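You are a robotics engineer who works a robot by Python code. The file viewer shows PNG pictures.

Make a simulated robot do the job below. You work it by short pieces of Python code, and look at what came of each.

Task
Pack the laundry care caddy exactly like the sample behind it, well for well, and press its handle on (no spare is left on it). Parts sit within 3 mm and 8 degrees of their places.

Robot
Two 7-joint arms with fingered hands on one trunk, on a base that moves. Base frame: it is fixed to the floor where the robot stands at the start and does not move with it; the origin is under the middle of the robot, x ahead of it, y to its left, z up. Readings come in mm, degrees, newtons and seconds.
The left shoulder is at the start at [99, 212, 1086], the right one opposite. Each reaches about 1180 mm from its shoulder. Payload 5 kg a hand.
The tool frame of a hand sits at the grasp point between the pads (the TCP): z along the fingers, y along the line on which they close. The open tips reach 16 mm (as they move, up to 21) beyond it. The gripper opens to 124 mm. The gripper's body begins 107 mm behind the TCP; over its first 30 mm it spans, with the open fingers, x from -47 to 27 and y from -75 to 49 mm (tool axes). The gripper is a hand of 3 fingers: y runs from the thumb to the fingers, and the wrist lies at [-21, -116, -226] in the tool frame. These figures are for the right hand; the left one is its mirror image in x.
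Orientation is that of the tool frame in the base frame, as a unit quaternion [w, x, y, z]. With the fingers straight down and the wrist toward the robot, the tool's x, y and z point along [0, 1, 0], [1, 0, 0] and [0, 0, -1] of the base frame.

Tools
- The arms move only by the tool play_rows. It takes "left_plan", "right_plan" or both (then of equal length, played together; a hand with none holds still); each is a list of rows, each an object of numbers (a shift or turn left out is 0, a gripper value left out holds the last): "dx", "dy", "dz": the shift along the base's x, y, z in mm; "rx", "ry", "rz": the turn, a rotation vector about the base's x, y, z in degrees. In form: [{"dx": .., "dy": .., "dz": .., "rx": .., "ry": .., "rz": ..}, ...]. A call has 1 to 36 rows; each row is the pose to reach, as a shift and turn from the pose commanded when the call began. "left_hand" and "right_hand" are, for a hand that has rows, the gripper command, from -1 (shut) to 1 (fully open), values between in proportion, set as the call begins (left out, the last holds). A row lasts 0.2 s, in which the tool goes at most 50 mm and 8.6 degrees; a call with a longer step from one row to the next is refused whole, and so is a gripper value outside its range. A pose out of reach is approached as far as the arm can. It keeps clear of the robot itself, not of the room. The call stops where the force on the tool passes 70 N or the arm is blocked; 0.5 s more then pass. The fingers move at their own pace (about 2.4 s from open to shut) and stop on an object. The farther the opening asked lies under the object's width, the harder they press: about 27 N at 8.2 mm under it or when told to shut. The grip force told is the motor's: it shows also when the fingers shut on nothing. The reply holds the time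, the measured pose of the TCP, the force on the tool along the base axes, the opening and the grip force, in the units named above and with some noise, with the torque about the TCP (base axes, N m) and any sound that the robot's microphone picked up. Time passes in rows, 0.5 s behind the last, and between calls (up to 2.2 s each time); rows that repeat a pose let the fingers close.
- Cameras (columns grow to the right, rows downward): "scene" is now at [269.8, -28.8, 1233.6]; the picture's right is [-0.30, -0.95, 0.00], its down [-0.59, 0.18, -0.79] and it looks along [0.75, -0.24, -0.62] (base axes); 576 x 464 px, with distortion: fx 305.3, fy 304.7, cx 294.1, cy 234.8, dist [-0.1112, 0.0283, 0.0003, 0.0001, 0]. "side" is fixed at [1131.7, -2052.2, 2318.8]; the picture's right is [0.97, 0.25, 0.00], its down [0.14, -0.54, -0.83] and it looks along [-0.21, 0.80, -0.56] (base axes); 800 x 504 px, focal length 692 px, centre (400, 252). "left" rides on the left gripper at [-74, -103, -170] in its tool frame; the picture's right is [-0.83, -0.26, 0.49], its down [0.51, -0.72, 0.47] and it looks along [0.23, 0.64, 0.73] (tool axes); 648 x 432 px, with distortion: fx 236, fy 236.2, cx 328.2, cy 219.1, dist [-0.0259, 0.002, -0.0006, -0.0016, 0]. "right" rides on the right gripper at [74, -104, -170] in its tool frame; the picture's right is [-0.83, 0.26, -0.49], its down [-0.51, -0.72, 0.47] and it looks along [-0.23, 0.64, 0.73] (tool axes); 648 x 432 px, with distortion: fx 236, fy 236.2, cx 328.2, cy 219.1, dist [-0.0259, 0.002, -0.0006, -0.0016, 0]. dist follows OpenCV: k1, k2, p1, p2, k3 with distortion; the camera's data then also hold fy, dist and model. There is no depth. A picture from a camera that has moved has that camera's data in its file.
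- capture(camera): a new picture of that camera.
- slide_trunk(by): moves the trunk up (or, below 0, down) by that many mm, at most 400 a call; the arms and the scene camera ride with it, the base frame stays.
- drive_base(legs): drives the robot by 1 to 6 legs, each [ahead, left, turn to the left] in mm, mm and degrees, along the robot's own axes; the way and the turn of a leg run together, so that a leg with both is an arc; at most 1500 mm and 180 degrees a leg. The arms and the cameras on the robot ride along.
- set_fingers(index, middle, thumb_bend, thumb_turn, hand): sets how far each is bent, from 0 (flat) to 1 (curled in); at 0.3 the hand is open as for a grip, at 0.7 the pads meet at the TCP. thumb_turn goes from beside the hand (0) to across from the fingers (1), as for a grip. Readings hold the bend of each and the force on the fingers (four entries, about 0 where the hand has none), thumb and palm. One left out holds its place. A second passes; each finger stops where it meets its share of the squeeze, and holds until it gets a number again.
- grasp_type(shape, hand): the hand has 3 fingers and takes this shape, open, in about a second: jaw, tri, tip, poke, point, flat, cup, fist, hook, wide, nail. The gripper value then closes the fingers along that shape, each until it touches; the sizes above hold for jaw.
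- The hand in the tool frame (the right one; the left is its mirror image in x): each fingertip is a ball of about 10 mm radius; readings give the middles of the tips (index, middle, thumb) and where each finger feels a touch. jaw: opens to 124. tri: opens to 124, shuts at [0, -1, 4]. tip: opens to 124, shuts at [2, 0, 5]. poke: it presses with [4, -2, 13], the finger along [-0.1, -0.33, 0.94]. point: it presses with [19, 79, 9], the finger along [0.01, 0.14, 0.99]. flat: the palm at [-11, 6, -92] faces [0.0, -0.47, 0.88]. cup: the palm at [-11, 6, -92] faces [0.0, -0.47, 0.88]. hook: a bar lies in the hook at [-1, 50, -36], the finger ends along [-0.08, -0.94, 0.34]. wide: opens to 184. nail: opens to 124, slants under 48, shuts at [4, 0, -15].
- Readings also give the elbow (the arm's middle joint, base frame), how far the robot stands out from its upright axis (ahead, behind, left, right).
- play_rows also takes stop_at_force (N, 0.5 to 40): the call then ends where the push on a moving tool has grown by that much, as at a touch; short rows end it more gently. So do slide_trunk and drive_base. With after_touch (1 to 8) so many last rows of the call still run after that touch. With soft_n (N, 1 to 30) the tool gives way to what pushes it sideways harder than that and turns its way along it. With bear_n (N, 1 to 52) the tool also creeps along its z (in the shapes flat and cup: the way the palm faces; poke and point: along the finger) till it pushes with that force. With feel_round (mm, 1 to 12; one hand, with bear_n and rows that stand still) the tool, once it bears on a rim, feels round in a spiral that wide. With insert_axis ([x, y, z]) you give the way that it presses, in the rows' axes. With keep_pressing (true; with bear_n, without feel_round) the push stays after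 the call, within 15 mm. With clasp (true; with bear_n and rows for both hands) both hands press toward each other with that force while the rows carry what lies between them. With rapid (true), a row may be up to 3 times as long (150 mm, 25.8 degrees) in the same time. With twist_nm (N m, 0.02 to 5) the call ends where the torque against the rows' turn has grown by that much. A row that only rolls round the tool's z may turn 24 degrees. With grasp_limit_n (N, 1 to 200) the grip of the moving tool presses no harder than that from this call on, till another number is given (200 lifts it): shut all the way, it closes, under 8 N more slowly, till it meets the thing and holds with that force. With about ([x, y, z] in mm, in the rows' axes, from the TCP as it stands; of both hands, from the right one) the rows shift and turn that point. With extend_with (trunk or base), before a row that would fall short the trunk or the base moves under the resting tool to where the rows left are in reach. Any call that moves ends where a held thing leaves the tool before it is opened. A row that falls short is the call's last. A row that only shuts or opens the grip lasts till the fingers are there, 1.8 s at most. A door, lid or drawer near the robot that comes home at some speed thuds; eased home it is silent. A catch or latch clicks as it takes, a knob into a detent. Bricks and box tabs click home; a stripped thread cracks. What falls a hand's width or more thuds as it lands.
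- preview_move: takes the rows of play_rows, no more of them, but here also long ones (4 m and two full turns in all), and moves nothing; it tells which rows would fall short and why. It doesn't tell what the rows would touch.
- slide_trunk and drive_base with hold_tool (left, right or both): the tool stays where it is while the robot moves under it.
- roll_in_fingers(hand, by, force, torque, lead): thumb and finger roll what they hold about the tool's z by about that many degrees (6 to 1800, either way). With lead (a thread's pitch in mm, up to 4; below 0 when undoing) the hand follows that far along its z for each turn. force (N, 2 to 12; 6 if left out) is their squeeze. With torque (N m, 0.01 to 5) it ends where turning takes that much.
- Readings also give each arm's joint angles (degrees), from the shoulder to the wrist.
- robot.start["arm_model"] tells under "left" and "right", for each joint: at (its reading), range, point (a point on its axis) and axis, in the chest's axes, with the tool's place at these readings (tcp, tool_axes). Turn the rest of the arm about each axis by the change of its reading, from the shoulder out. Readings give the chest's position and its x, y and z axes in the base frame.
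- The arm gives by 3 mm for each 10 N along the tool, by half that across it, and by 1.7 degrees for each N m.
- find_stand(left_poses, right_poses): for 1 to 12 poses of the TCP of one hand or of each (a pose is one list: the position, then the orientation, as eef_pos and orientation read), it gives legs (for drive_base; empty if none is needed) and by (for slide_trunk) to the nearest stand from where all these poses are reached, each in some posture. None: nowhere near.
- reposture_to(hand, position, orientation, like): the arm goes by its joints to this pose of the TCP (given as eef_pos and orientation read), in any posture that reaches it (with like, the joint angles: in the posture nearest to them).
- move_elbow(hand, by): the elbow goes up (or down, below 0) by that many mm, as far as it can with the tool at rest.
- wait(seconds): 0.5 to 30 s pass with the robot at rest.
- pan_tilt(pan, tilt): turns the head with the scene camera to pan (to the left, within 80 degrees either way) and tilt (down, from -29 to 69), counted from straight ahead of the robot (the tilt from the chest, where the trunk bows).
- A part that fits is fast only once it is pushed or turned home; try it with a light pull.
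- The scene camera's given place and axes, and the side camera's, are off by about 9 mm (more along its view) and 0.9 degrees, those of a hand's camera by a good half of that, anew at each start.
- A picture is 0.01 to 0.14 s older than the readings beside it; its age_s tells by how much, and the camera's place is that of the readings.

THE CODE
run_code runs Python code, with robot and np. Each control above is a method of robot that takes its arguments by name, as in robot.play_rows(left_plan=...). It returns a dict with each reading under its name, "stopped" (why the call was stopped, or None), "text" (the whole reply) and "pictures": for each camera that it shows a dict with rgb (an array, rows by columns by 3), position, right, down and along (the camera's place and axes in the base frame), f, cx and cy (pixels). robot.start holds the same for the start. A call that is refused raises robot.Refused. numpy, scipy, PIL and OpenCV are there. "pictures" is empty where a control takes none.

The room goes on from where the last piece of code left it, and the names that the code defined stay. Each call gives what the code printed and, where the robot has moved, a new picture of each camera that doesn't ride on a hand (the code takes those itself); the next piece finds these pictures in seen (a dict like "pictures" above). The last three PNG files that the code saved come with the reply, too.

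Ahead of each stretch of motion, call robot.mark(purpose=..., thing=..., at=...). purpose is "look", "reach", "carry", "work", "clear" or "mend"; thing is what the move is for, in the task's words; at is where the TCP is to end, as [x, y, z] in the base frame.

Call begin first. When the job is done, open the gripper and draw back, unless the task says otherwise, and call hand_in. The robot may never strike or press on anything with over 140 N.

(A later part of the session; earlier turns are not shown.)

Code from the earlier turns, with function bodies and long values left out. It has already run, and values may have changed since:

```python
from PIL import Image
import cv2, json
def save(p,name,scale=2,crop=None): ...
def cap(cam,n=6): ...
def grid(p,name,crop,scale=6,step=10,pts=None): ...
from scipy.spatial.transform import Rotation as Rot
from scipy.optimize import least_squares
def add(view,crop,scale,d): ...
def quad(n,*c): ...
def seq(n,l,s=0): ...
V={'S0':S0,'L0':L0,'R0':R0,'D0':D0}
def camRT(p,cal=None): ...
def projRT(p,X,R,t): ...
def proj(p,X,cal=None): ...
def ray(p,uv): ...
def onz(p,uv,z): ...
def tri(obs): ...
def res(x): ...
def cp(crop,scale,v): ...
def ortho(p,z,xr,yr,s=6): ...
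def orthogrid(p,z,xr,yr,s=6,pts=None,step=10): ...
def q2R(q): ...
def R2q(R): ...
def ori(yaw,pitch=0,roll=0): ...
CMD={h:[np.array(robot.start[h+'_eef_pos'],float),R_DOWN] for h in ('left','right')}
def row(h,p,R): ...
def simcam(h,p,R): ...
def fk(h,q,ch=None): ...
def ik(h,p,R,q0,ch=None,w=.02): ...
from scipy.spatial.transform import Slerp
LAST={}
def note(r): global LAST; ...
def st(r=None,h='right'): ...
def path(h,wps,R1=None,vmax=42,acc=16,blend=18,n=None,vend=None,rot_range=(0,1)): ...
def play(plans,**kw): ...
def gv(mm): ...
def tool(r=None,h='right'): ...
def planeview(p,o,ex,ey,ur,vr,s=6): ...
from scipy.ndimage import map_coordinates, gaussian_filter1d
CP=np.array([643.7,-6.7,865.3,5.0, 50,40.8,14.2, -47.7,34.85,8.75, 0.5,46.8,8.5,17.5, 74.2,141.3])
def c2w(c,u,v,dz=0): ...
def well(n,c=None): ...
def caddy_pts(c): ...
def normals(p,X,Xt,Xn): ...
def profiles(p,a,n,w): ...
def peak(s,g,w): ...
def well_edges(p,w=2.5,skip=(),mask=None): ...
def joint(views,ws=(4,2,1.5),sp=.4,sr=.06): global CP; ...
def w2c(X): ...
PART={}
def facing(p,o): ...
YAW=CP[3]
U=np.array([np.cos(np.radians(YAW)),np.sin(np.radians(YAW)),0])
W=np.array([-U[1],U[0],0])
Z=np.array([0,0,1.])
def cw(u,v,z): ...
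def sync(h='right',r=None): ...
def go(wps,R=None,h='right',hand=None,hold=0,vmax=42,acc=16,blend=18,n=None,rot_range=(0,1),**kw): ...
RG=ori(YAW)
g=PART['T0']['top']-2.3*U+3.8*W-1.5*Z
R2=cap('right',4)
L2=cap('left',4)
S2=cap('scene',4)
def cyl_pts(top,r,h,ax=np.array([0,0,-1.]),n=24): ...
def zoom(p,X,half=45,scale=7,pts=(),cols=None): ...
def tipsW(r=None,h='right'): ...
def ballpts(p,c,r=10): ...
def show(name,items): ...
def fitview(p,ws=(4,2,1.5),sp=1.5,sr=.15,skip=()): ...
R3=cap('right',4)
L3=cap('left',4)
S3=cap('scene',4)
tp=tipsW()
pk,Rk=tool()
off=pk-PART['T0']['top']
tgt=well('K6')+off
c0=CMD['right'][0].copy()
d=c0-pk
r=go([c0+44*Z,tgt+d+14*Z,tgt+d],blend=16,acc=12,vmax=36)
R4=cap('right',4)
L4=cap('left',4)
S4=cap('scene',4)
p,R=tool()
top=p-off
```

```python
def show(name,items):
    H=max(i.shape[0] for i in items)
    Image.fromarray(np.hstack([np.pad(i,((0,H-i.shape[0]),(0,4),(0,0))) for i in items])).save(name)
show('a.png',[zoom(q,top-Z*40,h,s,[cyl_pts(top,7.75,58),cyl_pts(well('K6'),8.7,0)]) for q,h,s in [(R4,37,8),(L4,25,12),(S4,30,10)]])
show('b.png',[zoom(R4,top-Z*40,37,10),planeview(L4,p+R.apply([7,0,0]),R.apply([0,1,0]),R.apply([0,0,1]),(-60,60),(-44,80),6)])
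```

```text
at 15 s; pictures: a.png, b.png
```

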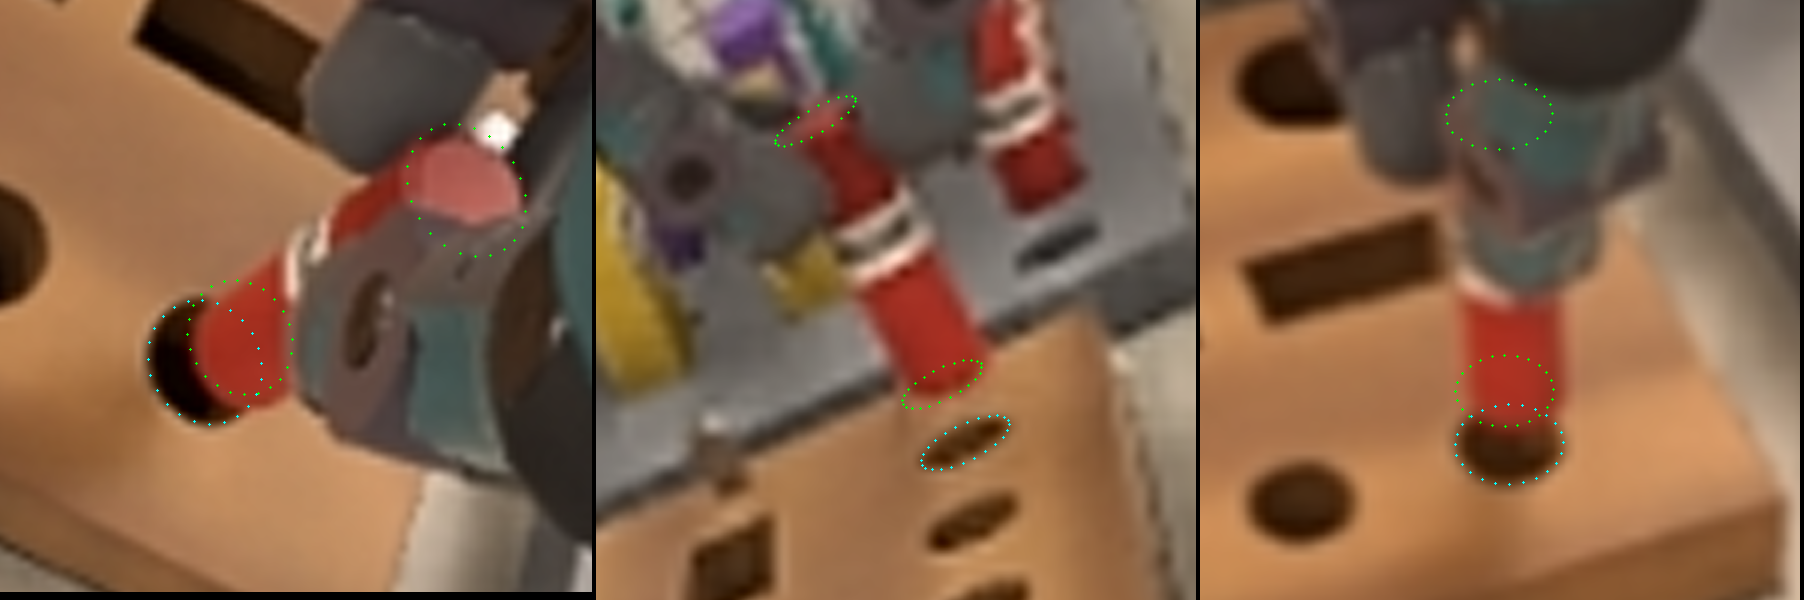

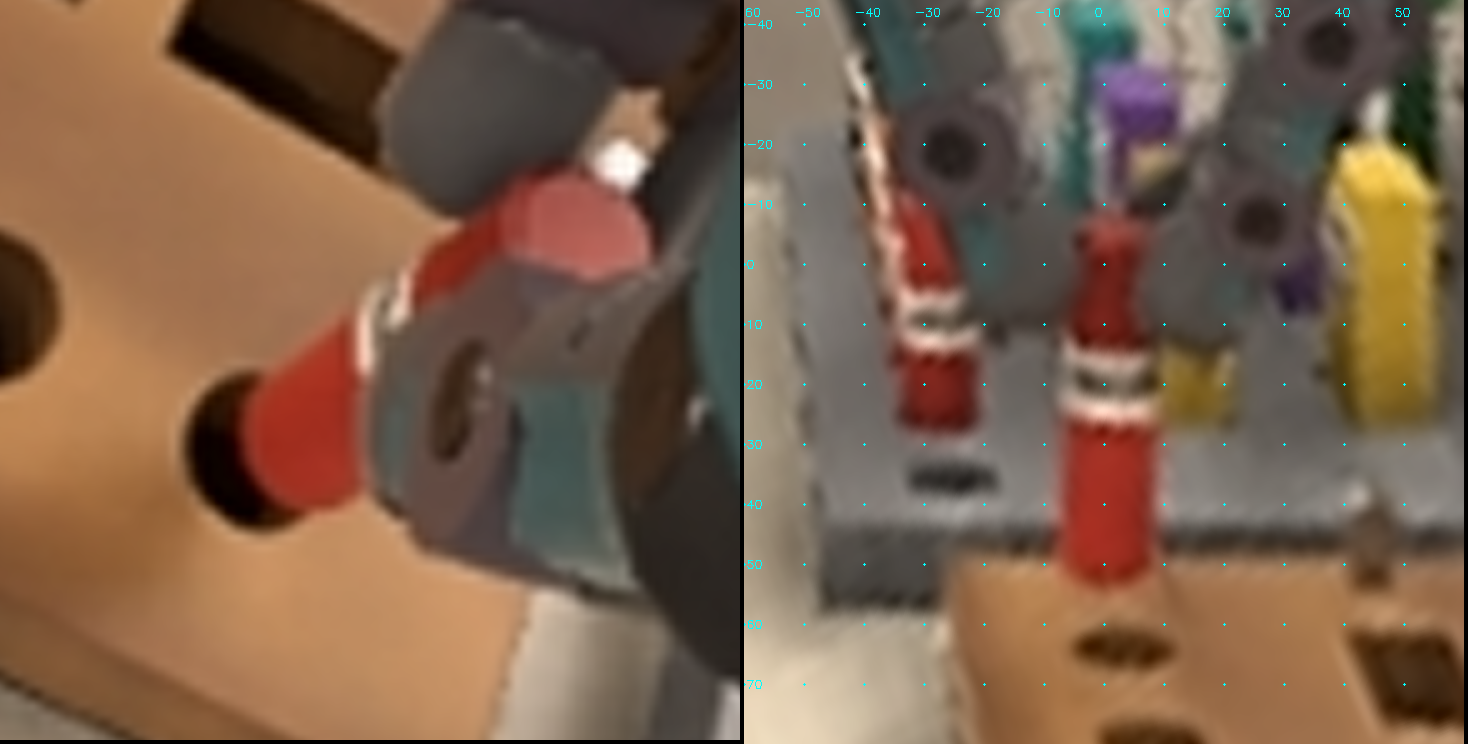

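```python
COL={'red':((355,14),.5,50),'orange':((15,34),.68,70),'black':None,'yel':((38,56),.5,70),'pur':((255,305),.25,30),'tea':((155,195),.35,30),'blue':((200,232),.35,25),'pink':((320,356),.25,60),'green':((100,150),.35,25),'white':None}
def iscol(c,col):
    hsv=cv2.cvtColor(np.clip(c,0,255).astype(np.float32)[None]/255,cv2.COLOR_RGB2HSV)[0];h,s,v=hsv[:,0],hsv[:,1],hsv[:,2]*255
    if col=='black': return (v<72)&(s<.38)
    if col=='white': return (v>125)&(s<.27)
    (a,b),sm,vm=COL[col];return (((h>=a)&(h<=b)) if a<b else ((h>=a)|(h<=b)))&(s>sm)&(v>vm)
DIM={'stick':dict(r=7.75,L=58,h=30),'bottle':dict(r=13,L=75,h=42),'box':dict(a=7.5,b=16.5,L=60,h=52)}
def local_pts(kind):
    d=DIM[kind]
    if kind=='box': c=np.array([[sx*d['a'],sy*d['b'],0] for sx,sy in((1,1),(1,-1),(-1,-1),(-1,1))])
    else:
        th=np.linspace(0,2*np.pi,48,endpoint=False);c=np.c_[d['r']*np.cos(th),d['r']*np.sin(th),0*th]
    return np.vstack([c,c+[0,0,d['h']]])
def place_pts(x,Q): # x: foot xyz, tilt about x,y (deg), yaw, size scale
    R=Rot.from_rotvec(np.radians([x[3],x[4],0]))*Rot.from_euler('z',x[5],degrees=True)
    return x[:3]+R.apply(Q*[x[6],x[6],1])
def sil(p,x,kind,col,w,zmin=None):
    Q=local_pts(kind);uv=proj(p,place_pts(x,Q));hull=cv2.convexHull(uv.astype(np.float32),returnPoints=False).ravel();cen=uv.mean(0)
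    S=[];A=[];N=[]
    for i,j in zip(hull,np.roll(hull,-1)):
        if Q[i,2]>0 and Q[j,2]>0: continue
        e=uv[j]-uv[i];l=np.linalg.norm(e);n=np.array([e[1],-e[0]])/l
        if n@(uv[i]-cen)<0:n=-n
        m=max(1,int(l/1.))
        for t in (np.arange(m)+.5)/m:
            if kind=='box' and min(t,1-t)*l<1.2: continue
            S.append(Q[i]*(1-t)+Q[j]*t);N.append(n)
    S=np.array(S);N=np.array(N);A=proj(p,place_pts(x,S))
    s,pr,ok=profiles(p,A,N,w+1)
    g=np.linalg.norm(gaussian_filter1d(pr,4,axis=1,order=1),axis=2)*8
    sh=11
    ins=iscol(pr.reshape(-1,3),col).reshape(pr.shape[:2])
    good=np.roll(ins,sh,1)&~np.roll(ins,-sh,1)
    d,m,inn=peak(s,g*good,w)
    k=np.searchsorted(s,d);ar=np.arange(len(k))
    ci=pr[ar,np.clip(k-sh,0,len(s)-1)];co=pr[ar,np.clip(k+sh,0,len(s)-1)]
    t=((pr-ci[:,None])*(co-ci)[:,None]).sum(2)/(((co-ci)**2).sum(1)[:,None]+1e-6)
    win=np.abs(s[None]-d[:,None])<=sh/8
    d2=d-sh/8+((1-np.clip(t,0,1))*win).sum(1)/8-1/16
    ok&=inn&(m>10)&iscol(ci,col)&~iscol(co,col)
    return S[ok],(A+d2[:,None]*N)[ok],N[ok]
def fitpart(views,x0,kind,col,prior=(3,3,1.0,1.5,1.5,2,.01),ws=(3,2,1.5),verbose=True):
    x0=np.array(x0,float);x=x0.copy();prior=np.array(prior,float)
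    for w in ws:
        E=[sil(p,x,kind,col,w) for p in views]
        def f(y): return np.concatenate([((proj(p,place_pts(y,S))-pt)*n).sum(1)/.35 for p,(S,pt,n) in zip(views,E) if len(S)]+[(y-x0)/prior*2])
        s=least_squares(f,x,loss='cauchy',f_scale=1.5);x=s.x
    if verbose:print('fit',x,'n',[len(e[0]) for e in E],'rms',np.sqrt(np.mean(s.fun**2)).round(2))
    return x,E
def overlay(name,views,x,kind,E=None,extra=None,hs={'right':(37,8),'left':(25,12),'scene':(30,10),'side':(20,15)},dz=18):
    ims=[]
    for j,p in enumerate(views):
        h,s=hs[p['cam']];Q=local_pts(kind)
        if kind=='box': Q=np.vstack([Q[i]*(1-t)+Q[k]*t for i,k in[(0,1),(1,2),(2,3),(3,0),(0,4),(1,5),(2,6),(3,7)] for t in np.linspace(0,1,8)])
        else: Q=Q[::2]
        X=x[:3]+Z*dz;im=zoom(p,X,h,s,[place_pts(x,Q)]+(extra or []))
        if E:
            c=np.round(proj(p,X)).astype(int)-h
            for q in E[j][1]: cv2.circle(im,tuple(np.round((q-c+.5)*s-.5).astype(int).tolist()),1,(255,255,255),-1)
        ims.append(im)
    show(name,ims)
x,E=fitpart([R4,L4,S4],np.r_[top-58*Z,0,0,YAW,1],'stick','red',prior=(3,3,5,3,3,.01,.2))
overlay('a.png',[R4,L4,S4],x,'stick',E)
d=well('K6')-x[:3];print('to well',d@U,d@W,d[2],'foot in tool',R.inv().apply(x[:3]-p))
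```

```text
fit [ 603.02 -114.96  877.75   -0.5     2.61    5.14    0.98] n [36, 44, 43] rms 0.88
to well 2.992927453634342 0.3325012317283178 -13.957294895076075 foot in tool [-3.39  1.31 54.55]
at 15 s; pictures: a.png
```

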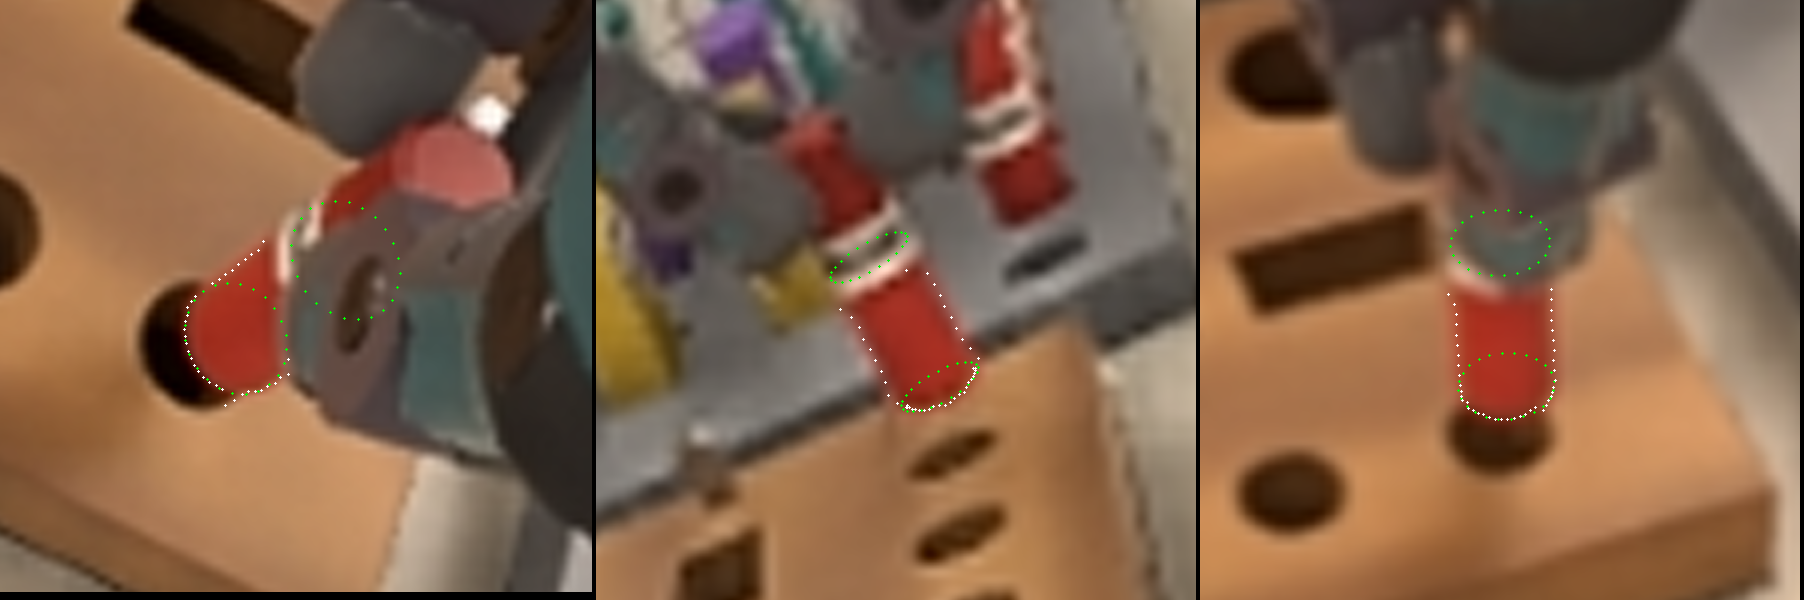

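```python
def look(n=3,skip=(),cams_=('right','left','scene')):
    vs=[cap(c,n) for c in cams_];out=[]
    for q in vs:
        k,rms,e=fitview(q,ws=(3,1.5),skip=skip);out.append((k,float(rms)))
    print('views',out);return vs
foot_t=R.inv().apply(x[:3]-p)
r=go([CMD['right'][0]+np.r_[d[:2],d[2]+3]],acc=8)
vs=look(skip=('K6',));p,R=tool()
x,E=fitpart(vs,np.r_[p+R.apply(foot_t),x[3:]],'stick','red',prior=(3,3,2,3,3,.01,.05))
overlay('a.png',vs,x,'stick',E,[cyl_pts(well('K6'),8.7,0)])
d=well('K6')-x[:3];print('to well',d@U,d@W,d[2],'foot in tool',R.inv().apply(x[:3]-p))
```

```text
t 15.8 stop None pos [604.8, -111.3, 920.5] cmd [ 606.29 -110.18  921.54] rerr [0.   0.   0.13] F [0.0, -1.0, -1.5] T [-0.01, -0.01, 0.03] open 6.8 gf 11.3 tips [[8.4, 11.7, 5.5], [-16.2, 7.6, 3.5], [0.4, -12.8, 2.7]] ff [7.2, 2.9, 0.1, 0.0, 9.4, 0.0] q [138.3, 53.9, -94.0, 137.3, 62.7, -81.7, 81.0]
views [(311, 0.42), (324, 0.48), (310, 0.42)]
fit [ 605.3  -114.23  862.94    1.37    5.22    5.14    1.03] n [43, 46, 45] rms 1.04
to well 0.6535181612157515 -0.18371939219874292 0.8541342899037545 foot in tool [-2.97  0.23 57.56]
at 16 s; pictures: scene, side, a.png
```

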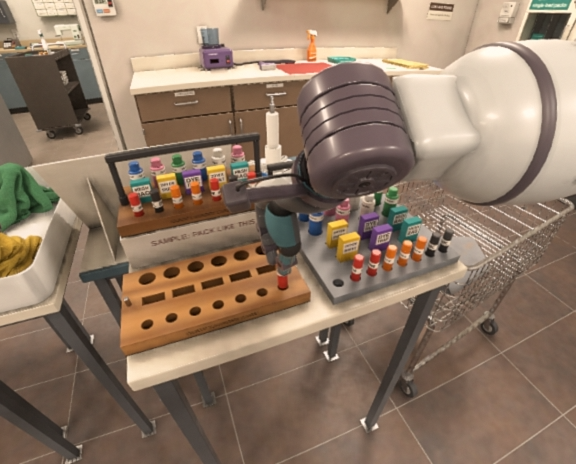

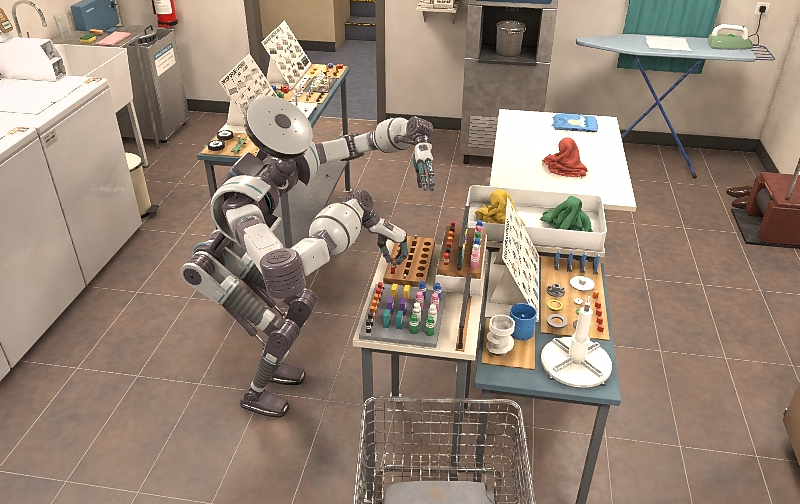

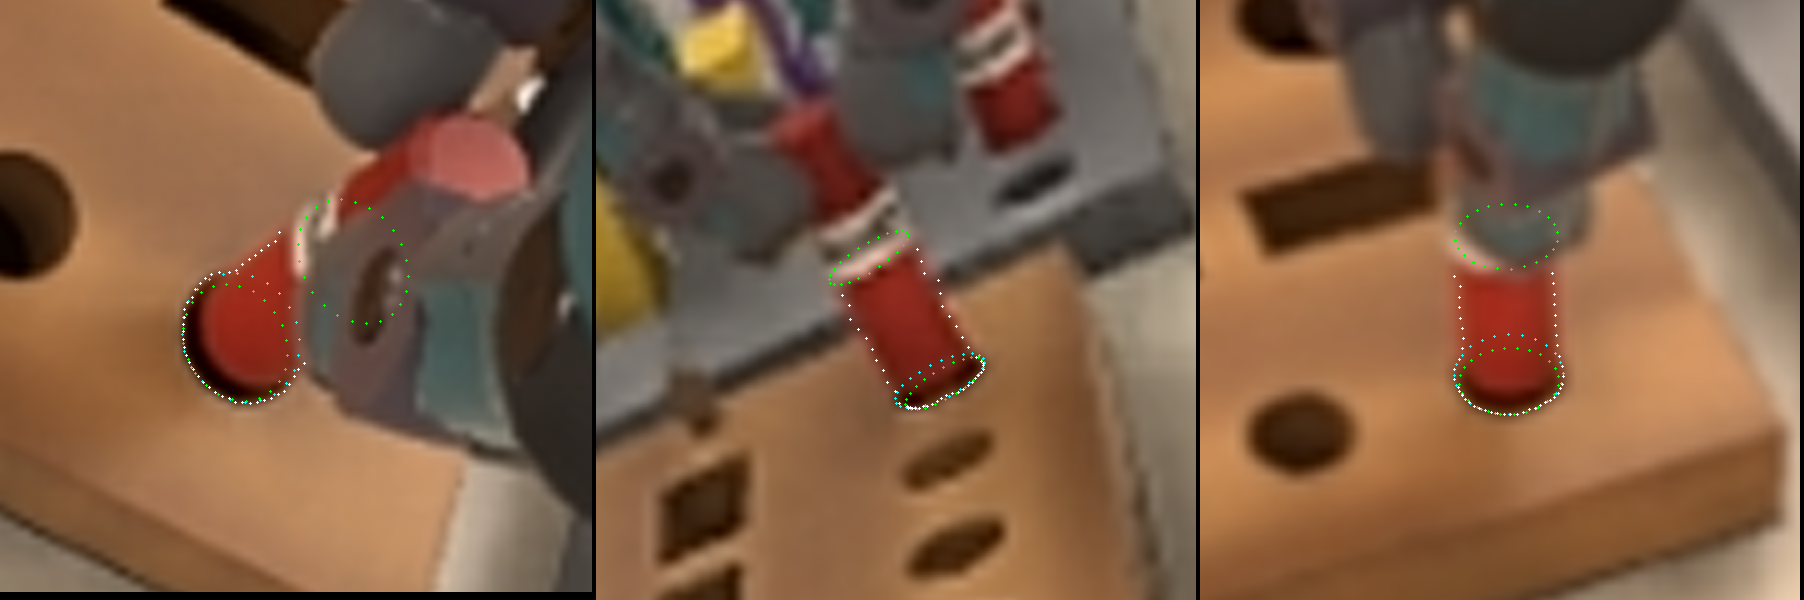

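```python
c=CMD['right'][0].copy()
r=go([np.r_[c[:2],900.5]],acc=6,vmax=6,stop_at_force=4)
print(r.get('right_touch'))
vs=look(skip=('K6',));p,R=tool()
overlay('a.png',vs,np.r_[p+R.apply(foot_t),0,0,YAW,1],'stick',None,[cyl_pts(well('K6'),8.7,0)],dz=30)
```

```text
STOPPED: stopped in row 4 (right hand): the force on the tool changed by as much as was asked; the commanded pose now lies on the row's line, as far along as the tool got
t 17.4 stop stopped in row 4 (right hand): the force on the tool changed by as much as was asked; the commanded pose now lies on the row's line, as far along as the tool got pos [604.2, -110.8, 901.0] cmd [ 606.29 -110.18  900.5 ] rerr [0.   0.   0.13] F [-0.5, 0.0, 0.1] T [0.0, 0.01, 0.0] open 8.0 gf 9.2 tips [[8.4, 11.7, 5.5], [-15.0, 10.1, 4.2], [0.8, -15.0, 2.6]] ff [6.4, 2.7, 0.1, 0.2, 7.5, 0.0] q [136.2, 53.9, -94.7, 137.7, 60.0, -81.2, 81.7]
[[4.5, 6.8, 4.7], [-7.6, 5.0, 4.5], [0.0, -6.9, 3.3]]
views [(305, 0.43), (323, 0.46), (303, 0.47)]
at 17 s; pictures: scene, side, a.png
```

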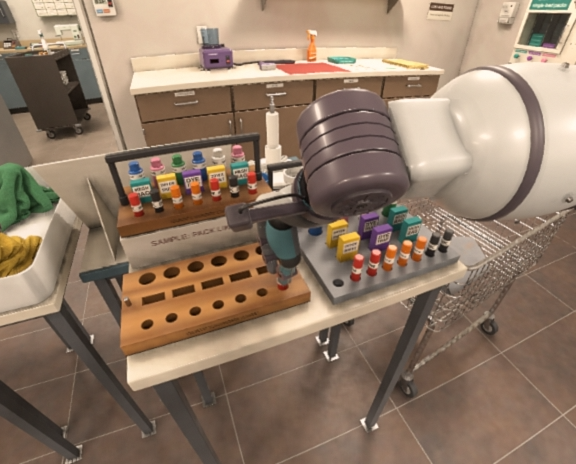

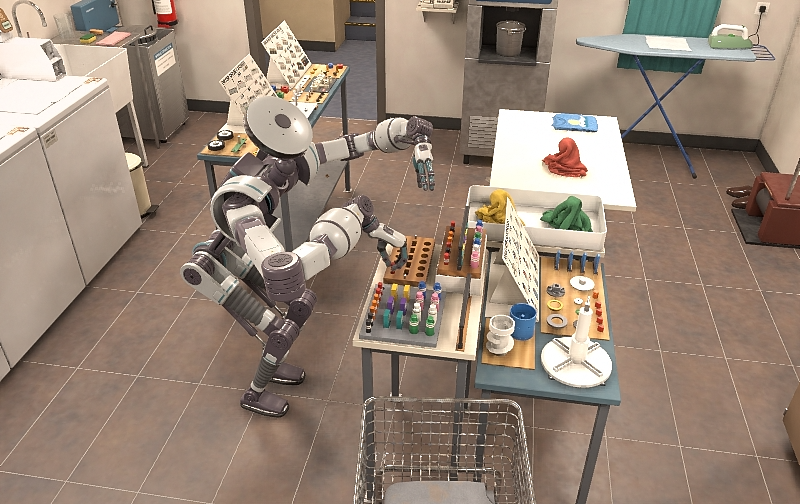

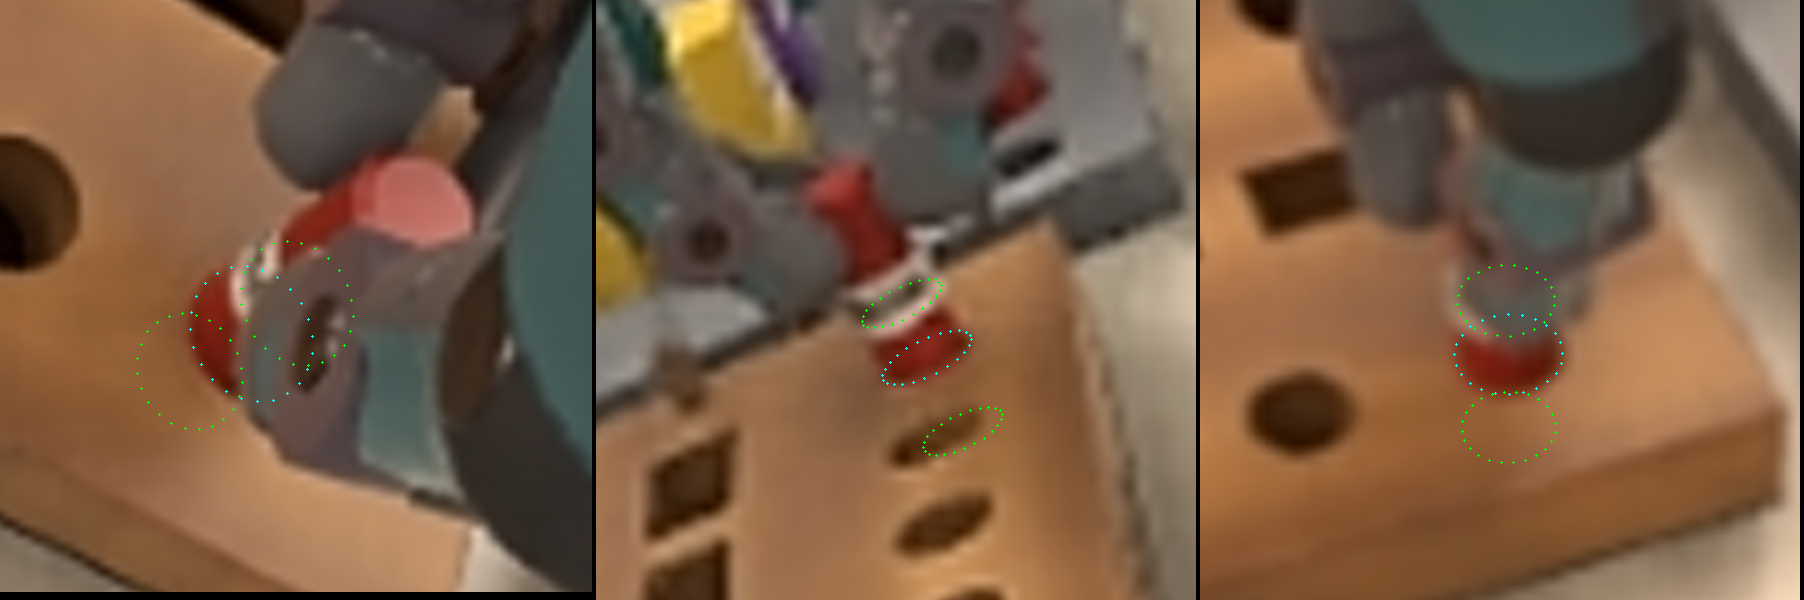

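```python
def path(h,wps,R1=None,vmax=46,acc=22,blend=18,n=None,rot_range=(0,1),alat=20):
    pts=[CMD[h][0]]+[np.array(w,float) for w in wps];R0_=CMD[h][1];R1=R1 if R1 is not None else R0_
    poly=[pts[0]];bl=np.broadcast_to(blend,(max(len(pts)-2,1),))
    for i in range(1,len(pts)-1):
        a,b,c=pts[i-1:i+2];la=np.linalg.norm(b-a);lc=np.linalg.norm(c-b)
        if la<1e-6 or lc<1e-6: continue
        r0=min(bl[i-1],la*(.5 if i>1 else 1));r2=min(bl[i-1]*1.5,lc*(.5 if i<len(pts)-2 else 1));r2=min(r2,bl[i-1]) if abs((c-b)[2])/lc>.8 else r2
        p0=b+(a-b)/la*r0;p2=b+(c-b)/lc*r2
        for t in np.linspace(0,1,25): poly.append((1-t)**2*p0+2*t*(1-t)*b+t*t*p2)
    poly.append(pts[-1]);poly=np.array(poly)
    s=np.r_[0,np.cumsum(np.linalg.norm(np.diff(poly,axis=0),axis=1))];L=s[-1]
    ang=np.degrees((R1*R0_.inv()).magnitude());sl=Slerp([0,1],Rot.concatenate([R0_,R1]))
    if L<.5:
        n=n or max(1,int(np.ceil(ang/6)));return [(pts[-1],sl(k/n)) for k in range(1,n+1)]
    m=max(20,int(L/1.5));ss=np.linspace(0,L,m+1);ds=L/m
    Q=np.stack([np.interp(ss,s,poly[:,j]) for j in range(3)],1)
    kap=np.r_[0,np.linalg.norm(np.diff(Q,2,axis=0),axis=1)/ds**2,0];kap=gaussian_filter1d(kap,1.5)
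    v=np.minimum(vmax,np.sqrt(alat/(kap+1e-9)))
    rr=np.clip((ss/L-rot_range[0])/(rot_range[1]-rot_range[0]),0,1);rr=.5*rr+.5*(3*rr**2-2*rr**3)
    v=np.minimum(v,7.8/(np.gradient(rr,ds)*ang+1e-9));v[0]=v[-1]=0
    for i in range(1,m+1):v[i]=min(v[i],np.sqrt(v[i-1]**2+2*acc*ds))
    for i in range(m-1,-1,-1):v[i]=min(v[i],np.sqrt(v[i+1]**2+2*acc*ds))
    T=np.r_[0,np.cumsum(2*ds/(v[1:]+v[:-1]))];n=n or int(np.ceil(T[-1]))
    u=np.interp(np.arange(1,n+1)/n*T[-1],T,ss)
    return [(np.array([np.interp(x,ss,Q[:,j]) for j in range(3)]),sl(float(np.clip(np.interp(x,ss,rr),0,1)))) for x in u]
def st(r=None,h='right'):
    r=r or LAST;R=q2R(r[h+'_orientation']);e=np.degrees((R*CMD[h][1].inv()).as_rotvec())
    print('t',r['t'],'pos',r[h+'_eef_pos'],'err',np.round(r[h+'_eef_pos']-CMD[h][0],1),'rerr',np.round(e,1),'F',r[h+'_force'],'open',r[h+'_opening'],'gf',r[h+'_gripper_force'],'tips',r[h+'_fingertips'],'ff',r[h+'_finger forces'],'touch',r.get(h+'_touch'))
    for l in r['text'].split('\n'):
        if any(w in l.lower() for w in('sound','short','heard','click','thud')): print('  !!',l)
def go(wps,R=None,h='right',hand=None,hold=0,vmax=46,acc=22,blend=18,n=None,rot_range=(0,1),**kw):
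    pl=path(h,wps,R,vmax=vmax,acc=acc,blend=blend,n=n,rot_range=rot_range);pl+=[pl[-1]]*hold
    if hand is not None: kw[h+'_hand']=hand
    r=play({h:pl},**kw);st(r,h);return r
def atz(p,z): return np.array([p[0],p[1],z])
def grip(v,**kw): return go([CMD['right'][0]],hand=v,n=1,**kw)
CMD['right'][0]=CMD['right'][0]-np.array([1.4,.9,0]);CMD['right'][0][2]=901.3
NAME={'red':'red stick','black':'black stick','orange':'orange stick','yel':'yellow box','pur':'purple box','tea':'teal box','blue':'blue bottle','pink':'pink bottle','green':'green bottle','white':'white bottle'}
HELD={}
def release(mm=21):
    robot.mark(purpose='clear',thing=NAME[HELD['col']],at=CMD['right'][0].tolist());return grip(gv(mm))
def reach(name,col,g,R=None,zt=945,hand=None,rot_range=(0,1),blend=18,**kw):
    HELD.clear();HELD.update(name=name,col=col,kind=PART[name]['kind'])
    robot.mark(purpose='reach',thing=NAME[col],at=g.tolist())
    c=CMD['right'][0];return go([atz(c,zt),atz(g,zt),g],R if R is not None else RG,hand=hand,rot_range=rot_range,blend=blend,**kw)
def close(lim=12):
    r=grip(-1,grasp_limit_n=lim);p,R=tool();HELD['p']=p;HELD['R']=R
    foot=PART[HELD['name']]['top']-Z*DIM[HELD['kind']]['L'];HELD['foot']=R.inv().apply(foot-p);HELD['zpick']=p[2]
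    HELD['Rt']=R.inv()*Rot.from_euler('z',PART[HELD['name']]['yaw'],degrees=True)
    print('part in tool',HELD['foot']);return r
def carry(w,zt,hov=14,R=None,bias=np.zeros(3),blend=18,rot_range=(0,1)):
    HELD['well']=w;R=R if R is not None else CMD['right'][1]
    t=well(w)+hov*Z-R.apply(HELD['foot']+bias);c=CMD['right'][0]
    robot.mark(purpose='carry',thing=NAME[HELD['col']],at=atz(t,HELD['zpick']).tolist())
    return go([atz(c,zt),atz(t,zt),t],R,blend=blend,rot_range=rot_range)
def measure(skip=(),name='a.png',prior=None,use=(0,1,2),bias=np.zeros(3)):
    vs=look(skip=tuple(skip)+(HELD['well'],)+tuple(DONE));p,R=tool();k=HELD['kind'];vs=[vs[i] for i in use]
    e=(R*HELD['Rt']).as_euler('zxy',degrees=True)
    x0=np.r_[p+R.apply(HELD['foot']+bias),e[1],e[2],e[0],1]
    x,E=fitpart(vs,x0,k,HELD['col'],prior=prior or (3,3,1.5,2.5,2.5,3 if k=='box' else .01,.03))
    w=well(HELD['well']);ring=caddy_pts(CP);ring=ring[0][ring[3]==HELD['well']]
    overlay(name,vs,x,k,E,[ring])
    d=w-x[:3];HELD['d']=d;HELD['x']=x;HELD['vs']=vs
    print('to well u,v,z',np.round([d@U,d@W,d[2]],2),'foot in tool',R.inv().apply(x[:3]-p),'expected',HELD['foot']);return d
DONE=['K6'];DIM['stick'].update(r=7.6,L=57.5)
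HELD['col']='red';release()
reach('T6','black',PART['T6']['top']-3.8*U+3.0*W-2.7*Z,zt=940)
close()
carry('K5',975)
measure()
```

```text
t 18.9 pos [604.3, -110.7, 901.0] err [-0.6  0.4 -0.3] rerr [0.  0.  0.1] F [-0.2, -0.5, 0.2] open 22.8 gf 0.1 tips [[9.0, 20.2, 5.0], [-16.7, 19.8, 5.1], [-0.4, -21.2, 3.0]] ff [0.1, 0.0, 0.1, 0.0, 0.0, 0.1] touch None
t 21.7 pos [606.3, -400.0, 901.4] err [0.1 0.6 0.4] rerr [0.1 0.1 0.1] F [-0.1, -0.4, -0.3] open 22.9 gf 0.0 tips [[8.4, 19.6, 5.5], [-16.7, 19.8, 5.1], [-0.4, -21.2, 3.0]] ff [0.1, 0.0, 0.0, 0.0, 0.0, 0.0] touch None
t 23.0 pos [606.4, -399.9, 901.8] err [0.2 0.7 0.8] rerr [0.  0.  0.1] F [0.9, 0.1, 0.1] open 3.5 gf 8.8 tips [[8.4, 10.0, 4.9], [-16.1, 12.9, 4.5], [-0.2, -14.0, 3.1]] ff [4.8, 2.9, 0.0, 0.0, 6.7, 0.1] touch [[2.1, 6.0, 4.7], [-9.0, 7.0, 5.7], [-2.4, -6.1, 4.0]]
part in tool [-3.64  3.52 55.6 ]
t 26.3 pos [598.5, -76.1, 934.3] err [-0.5  0.1  0.9] rerr [0.  0.  0.1] F [-1.1, 0.4, 1.1] open 4.0 gf 11.7 tips [[8.7, 9.2, 5.2], [-15.4, 10.6, 5.8], [-0.3, -15.6, 3.3]] ff [8.8, 6.7, 0.0, 0.0, 10.0, 0.0] touch [[3.3, 5.1, 4.0], [-9.2, 6.7, 4.6], [-1.3, -6.9, 3.5]]
views [(266, 0.47), (312, 0.48), (265, 0.44)]
fit [599.83 -81.89 879.89  -0.66   3.04   5.14   0.93] n [16, 42, 30] rms 1.19
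to well u,v,z [  3.2    2.07 -16.1 ] foot in tool [-5.89  0.79 54.41] expected [-3.64  3.52 55.6 ]
at 26 s; pictures: scene, side, a.png
```

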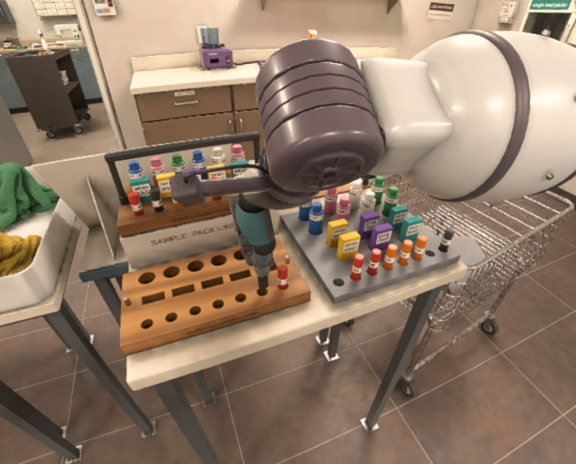

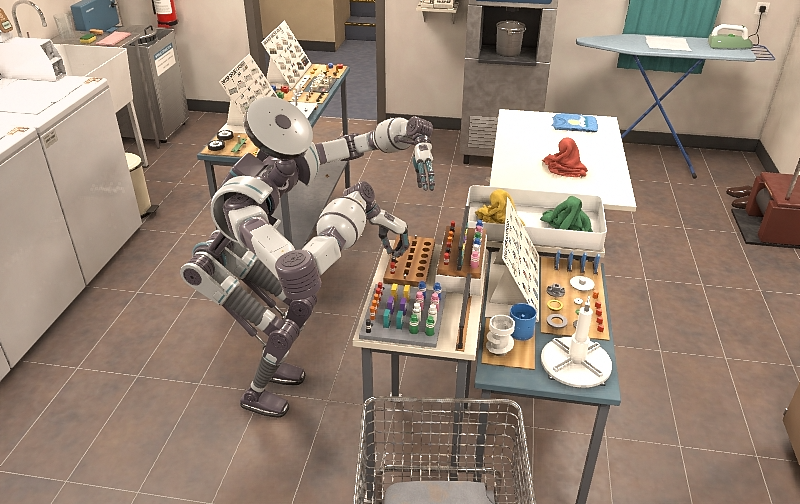

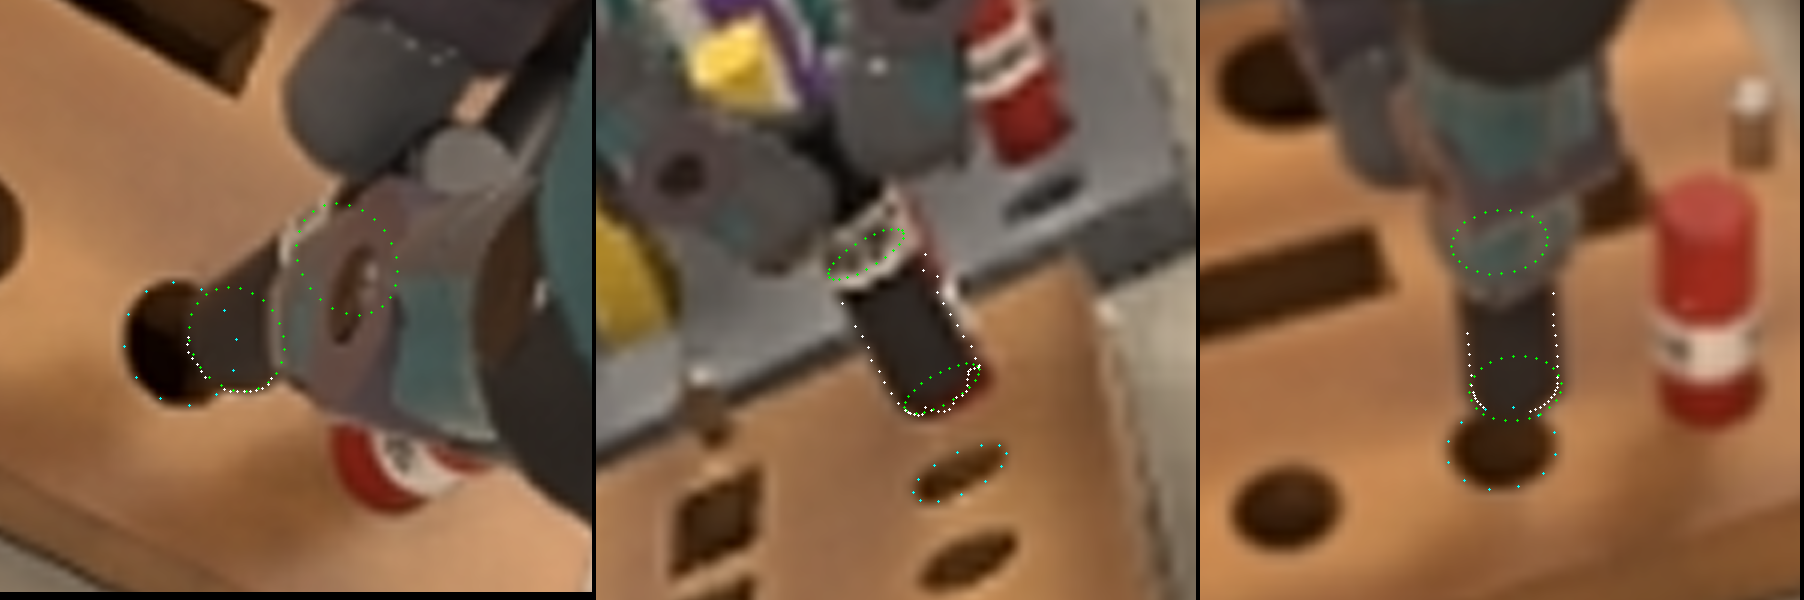

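```python
def insert(d=None,R=None,extra=0.0,f=4,comp=np.zeros(3)):
    d=HELD['d'] if d is None else d;c=CMD['right'][0].copy();z0=tool()[0][2]
    a=c+np.r_[d[:2],d[2]+5]+comp;zend=HELD['zpick']+.4-extra
    r=go([a,atz(a,zend)],R,acc=6,vmax=5,blend=2,stop_at_force=f,rot_range=(0,.3))
    z=r['right_eef_pos'][2]
    if r['stopped']: CMD['right'][0][2]=z+.3
    ok=z<HELD['zpick']+2.5
    print('SEATED' if ok else 'NOT SEATED',round(z-HELD['zpick'],1))
    if ok: DONE.append(HELD['well'])
    return ok
ok=insert()
if ok:
    release()
    reach('T1','red',PART['T1']['top']-3.3*U+2.4*W-2.7*Z,zt=940)
    close()
    BS=np.array([-1.5,-2.3,-1])
    carry('K4',975,bias=BS)
    measure(bias=BS)
```

```text
t 28.2 pos [602.2, -73.0, 903.2] err [0.2 0.9 1. ] rerr [0.  0.  0.1] F [-0.4, -0.6, -1.1] open 4.0 gf 11.9 tips [[8.7, 9.2, 5.2], [-15.5, 10.5, 4.3], [-0.3, -15.6, 3.3]] ff [7.8, 5.7, 0.0, 0.0, 10.4, 0.0] touch [[2.3, 4.6, 5.3], [-10.0, 6.2, 4.5], [-1.9, -7.5, 3.6]]
SEATED 1.4
t 29.6 pos [602.2, -73.0, 903.3] err [0.2 0.9 1.1] rerr [0.  0.  0.1] F [-0.6, 0.2, -0.6] open 21.1 gf 0.1 tips [[9.2, 21.2, 5.3], [-15.9, 21.2, 4.6], [-0.1, -22.7, 3.9]] ff [0.1, 0.0, 0.1, 0.1, 0.0, 0.0] touch None
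t 31.9 pos [592.4, -236.4, 900.0] err [ 0.4  0.5 -1. ] rerr [0.  0.  0.2] F [-0.6, -0.3, 0.1] open 20.6 gf 0.0 tips [[8.4, 20.5, 4.7], [-14.9, 19.9, 5.2], [-0.1, -20.5, 4.0]] ff [0.0, 0.1, 0.0, 0.1, 0.1, 0.1] touch None
t 33.0 pos [592.5, -236.2, 900.4] err [ 0.5  0.7 -0.6] rerr [0.  0.  0.2] F [0.0, -0.4, -0.3] open 5.9 gf 10.7 tips [[8.6, 12.0, 5.1], [-15.8, 10.5, 4.4], [-0.2, -17.1, 3.8]] ff [1.1, 0.3, 0.0, 0.0, 1.5, 0.0] touch [[3.6, 5.7, 5.5], [-9.3, 4.4, 4.5], [-1.7, -7.8, 3.8]]
part in tool [-3.08  2.7  54.2 ]
t 35.6 pos [598.4, -41.9, 932.1] err [-0.5 -1.7  1.1] rerr [0.  0.  0.1] F [0.3, 0.4, -0.2] open 5.8 gf 8.3 tips [[8.4, 10.6, 5.5], [-16.1, 8.6, 3.7], [-1.4, -15.1, 4.4]] ff [5.9, 2.4, 0.1, 0.1, 7.1, 0.0] touch [[3.0, 6.0, 4.8], [-9.5, 4.5, 3.6], [-0.7, -6.7, 3.1]]
views [(219, 0.38), (300, 0.49), (256, 0.61)]
fit [601.13 -45.03 878.29  -0.25   0.01   5.05   0.99] n [34, 43, 40] rms 0.83
to well u,v,z [ -1.39   0.42 -14.5 ] foot in tool [-3.37  2.43 53.81] expected [-3.08  2.7  54.2 ]
at 36 s; pictures: scene, side, a.png
```

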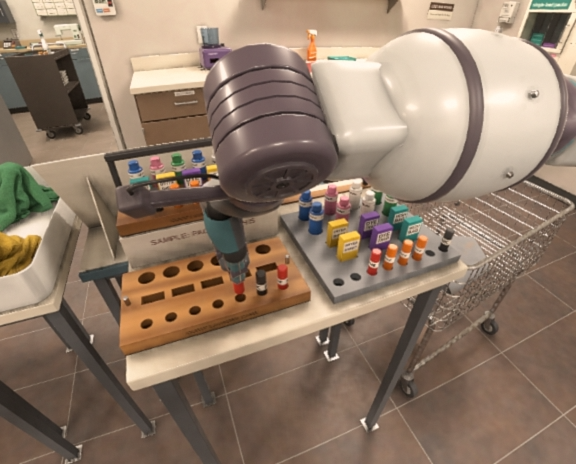

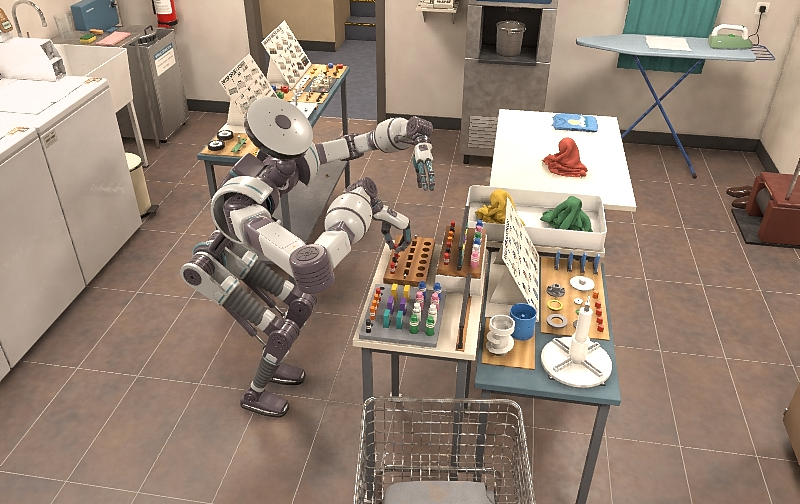

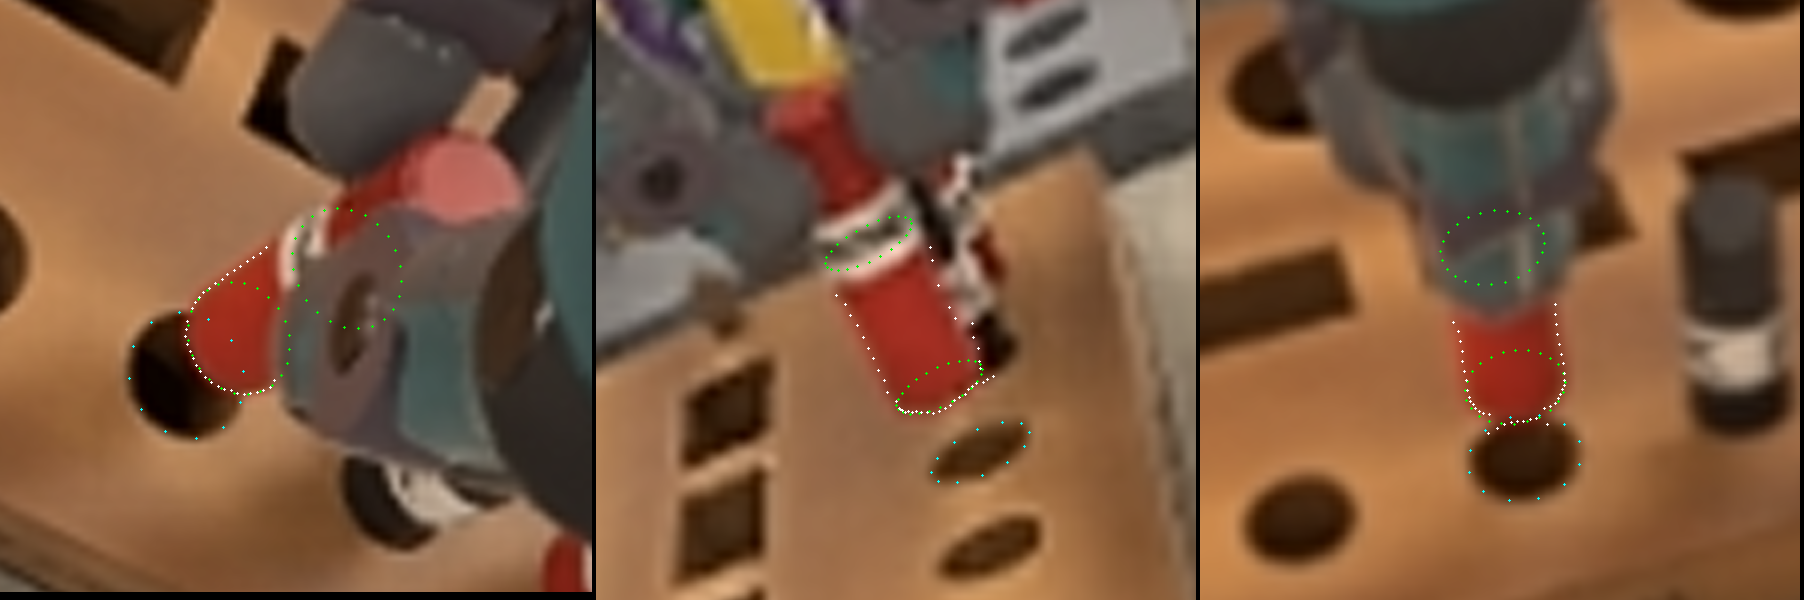

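```python
def insert(d=None,R=None,extra=0.0,f=4,gap=3.0):
    d=HELD['d'] if d is None else d;c=CMD['right'][0].copy();p0,R0_=tool()
    want=p0+np.r_[d[:2],d[2]+gap]
    if R is not None:
        ft=HELD['x'][:3]-p0;want=want+ft-(R*CMD['right'][1].inv()).apply(ft)
    go([c+want-p0],R,acc=12)
    e=want-tool()[0];e[2]=0;print('residual',e)
    c=CMD['right'][0].copy();zend=HELD['zpick']-extra-(tool()[0][2]-c[2])
    if np.linalg.norm(e)>.45: wp=[c+e*.8-Z*1.0,atz(c+e*.8,zend)]
    else: wp=[atz(c,zend)]
    r=go(wp,acc=5,vmax=5,blend=.5,stop_at_force=f)
    z=r['right_eef_pos'][2]
    if r['stopped']: CMD['right'][0][2]=z+.3
    ok=z<HELD['zpick']+2.5
    print('SEATED' if ok else 'NOT SEATED',round(z-HELD['zpick'],1))
    if ok: DONE.append(HELD['well'])
    return ok
def next_stick(t,col,w):
    release()
    reach(t,col,PART[t]['top']-3.0*U+2.4*W-2.7*Z,zt=940)
    close()
    carry(w,975,bias=BS)
    measure(bias=BS)
BS=np.array([-.7,-1,-.7])
if insert(): next_stick('T3','orange','K3')
```

```text
t 36.4 pos [597.0, -40.4, 919.2] err [-0.5 -0.5 -0.3] rerr [0.  0.  0.2] F [-0.2, -0.1, -0.4] open 5.2 gf 8.5 tips [[8.4, 10.6, 5.5], [-16.1, 8.6, 3.7], [0.3, -16.2, 4.5]] ff [5.9, 2.2, 0.0, 0.0, 7.1, 0.1] touch [[2.7, 6.8, 5.7], [-10.3, 4.6, 4.0], [-1.3, -7.1, 2.9]]
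residual [-0.02 -1.2   0.  ]
t 37.7 pos [597.8, -41.5, 900.4] err [ 0.3 -0.6 -0.3] rerr [0.  0.  0.2] F [-0.6, -0.3, 0.3] open 5.3 gf 8.3 tips [[8.4, 10.6, 5.5], [-16.1, 8.6, 3.7], [-0.2, -15.4, 3.5]] ff [5.4, 2.1, 0.0, 0.0, 7.0, 0.0] touch [[3.7, 6.5, 5.2], [-9.4, 3.8, 4.5], [-1.1, -6.6, 2.7]]
SEATED 0.0
t 39.0 pos [597.7, -41.5, 900.6] err [ 0.2 -0.6 -0.1] rerr [0.  0.  0.1] F [0.0, -0.3, -0.8] open 21.8 gf 0.0 tips [[8.9, 20.0, 5.6], [-15.5, 19.5, 5.1], [-0.1, -21.7, 3.4]] ff [0.1, 0.1, 0.1, 0.1, 0.0, 0.0] touch None
t 41.6 pos [598.4, -303.7, 902.0] err [ 0.2 -1.1  1. ] rerr [0.  0.  0.1] F [0.2, -0.1, 0.3] open 21.7 gf 0.1 tips [[8.9, 20.0, 5.6], [-15.5, 19.5, 5.1], [0.3, -21.2, 2.5]] ff [0.0, 0.0, 0.1, 0.0, 0.0, 0.1] touch None
t 42.7 pos [598.8, -303.6, 902.3] err [ 0.6 -1.   1.3] rerr [0.  0.  0.1] F [-0.1, 0.0, 0.7] open 7.6 gf 7.3 tips [[9.0, 13.3, 4.8], [-14.9, 8.8, 4.8], [0.0, -16.9, 3.4]] ff [2.4, 0.4, 0.0, 0.0, 2.5, 0.1] touch [[4.1, 5.6, 5.2], [-8.2, 4.6, 5.3], [-0.9, -7.5, 2.6]]
part in tool [-1.32  2.47 56.1 ]
t 45.8 pos [595.0, -9.2, 933.1] err [ 0.1 -1.2 -0.1] rerr [0.  0.  0.2] F [0.4, -0.2, -0.7] open 5.7 gf 8.3 tips [[8.8, 12.4, 4.8], [-15.2, 8.9, 3.8], [-0.6, -14.8, 3.1]] ff [7.6, 2.4, 0.0, 0.0, 6.6, 0.0] touch [[3.4, 6.6, 5.3], [-8.3, 4.7, 4.7], [-0.7, -7.6, 4.0]]
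views [(171, 0.63), (288, 0.45), (241, 0.55)]
fit [594.04 -12.45 879.88  -3.31   2.53   5.22   1.  ] n [37, 44, 42] rms 1.06
to well u,v,z [  2.75   2.29 -16.09] foot in tool [-3.15 -1.26 53.22] expected [-1.32  2.47 56.1 ]
at 46 s; pictures: scene, side, a.png
```

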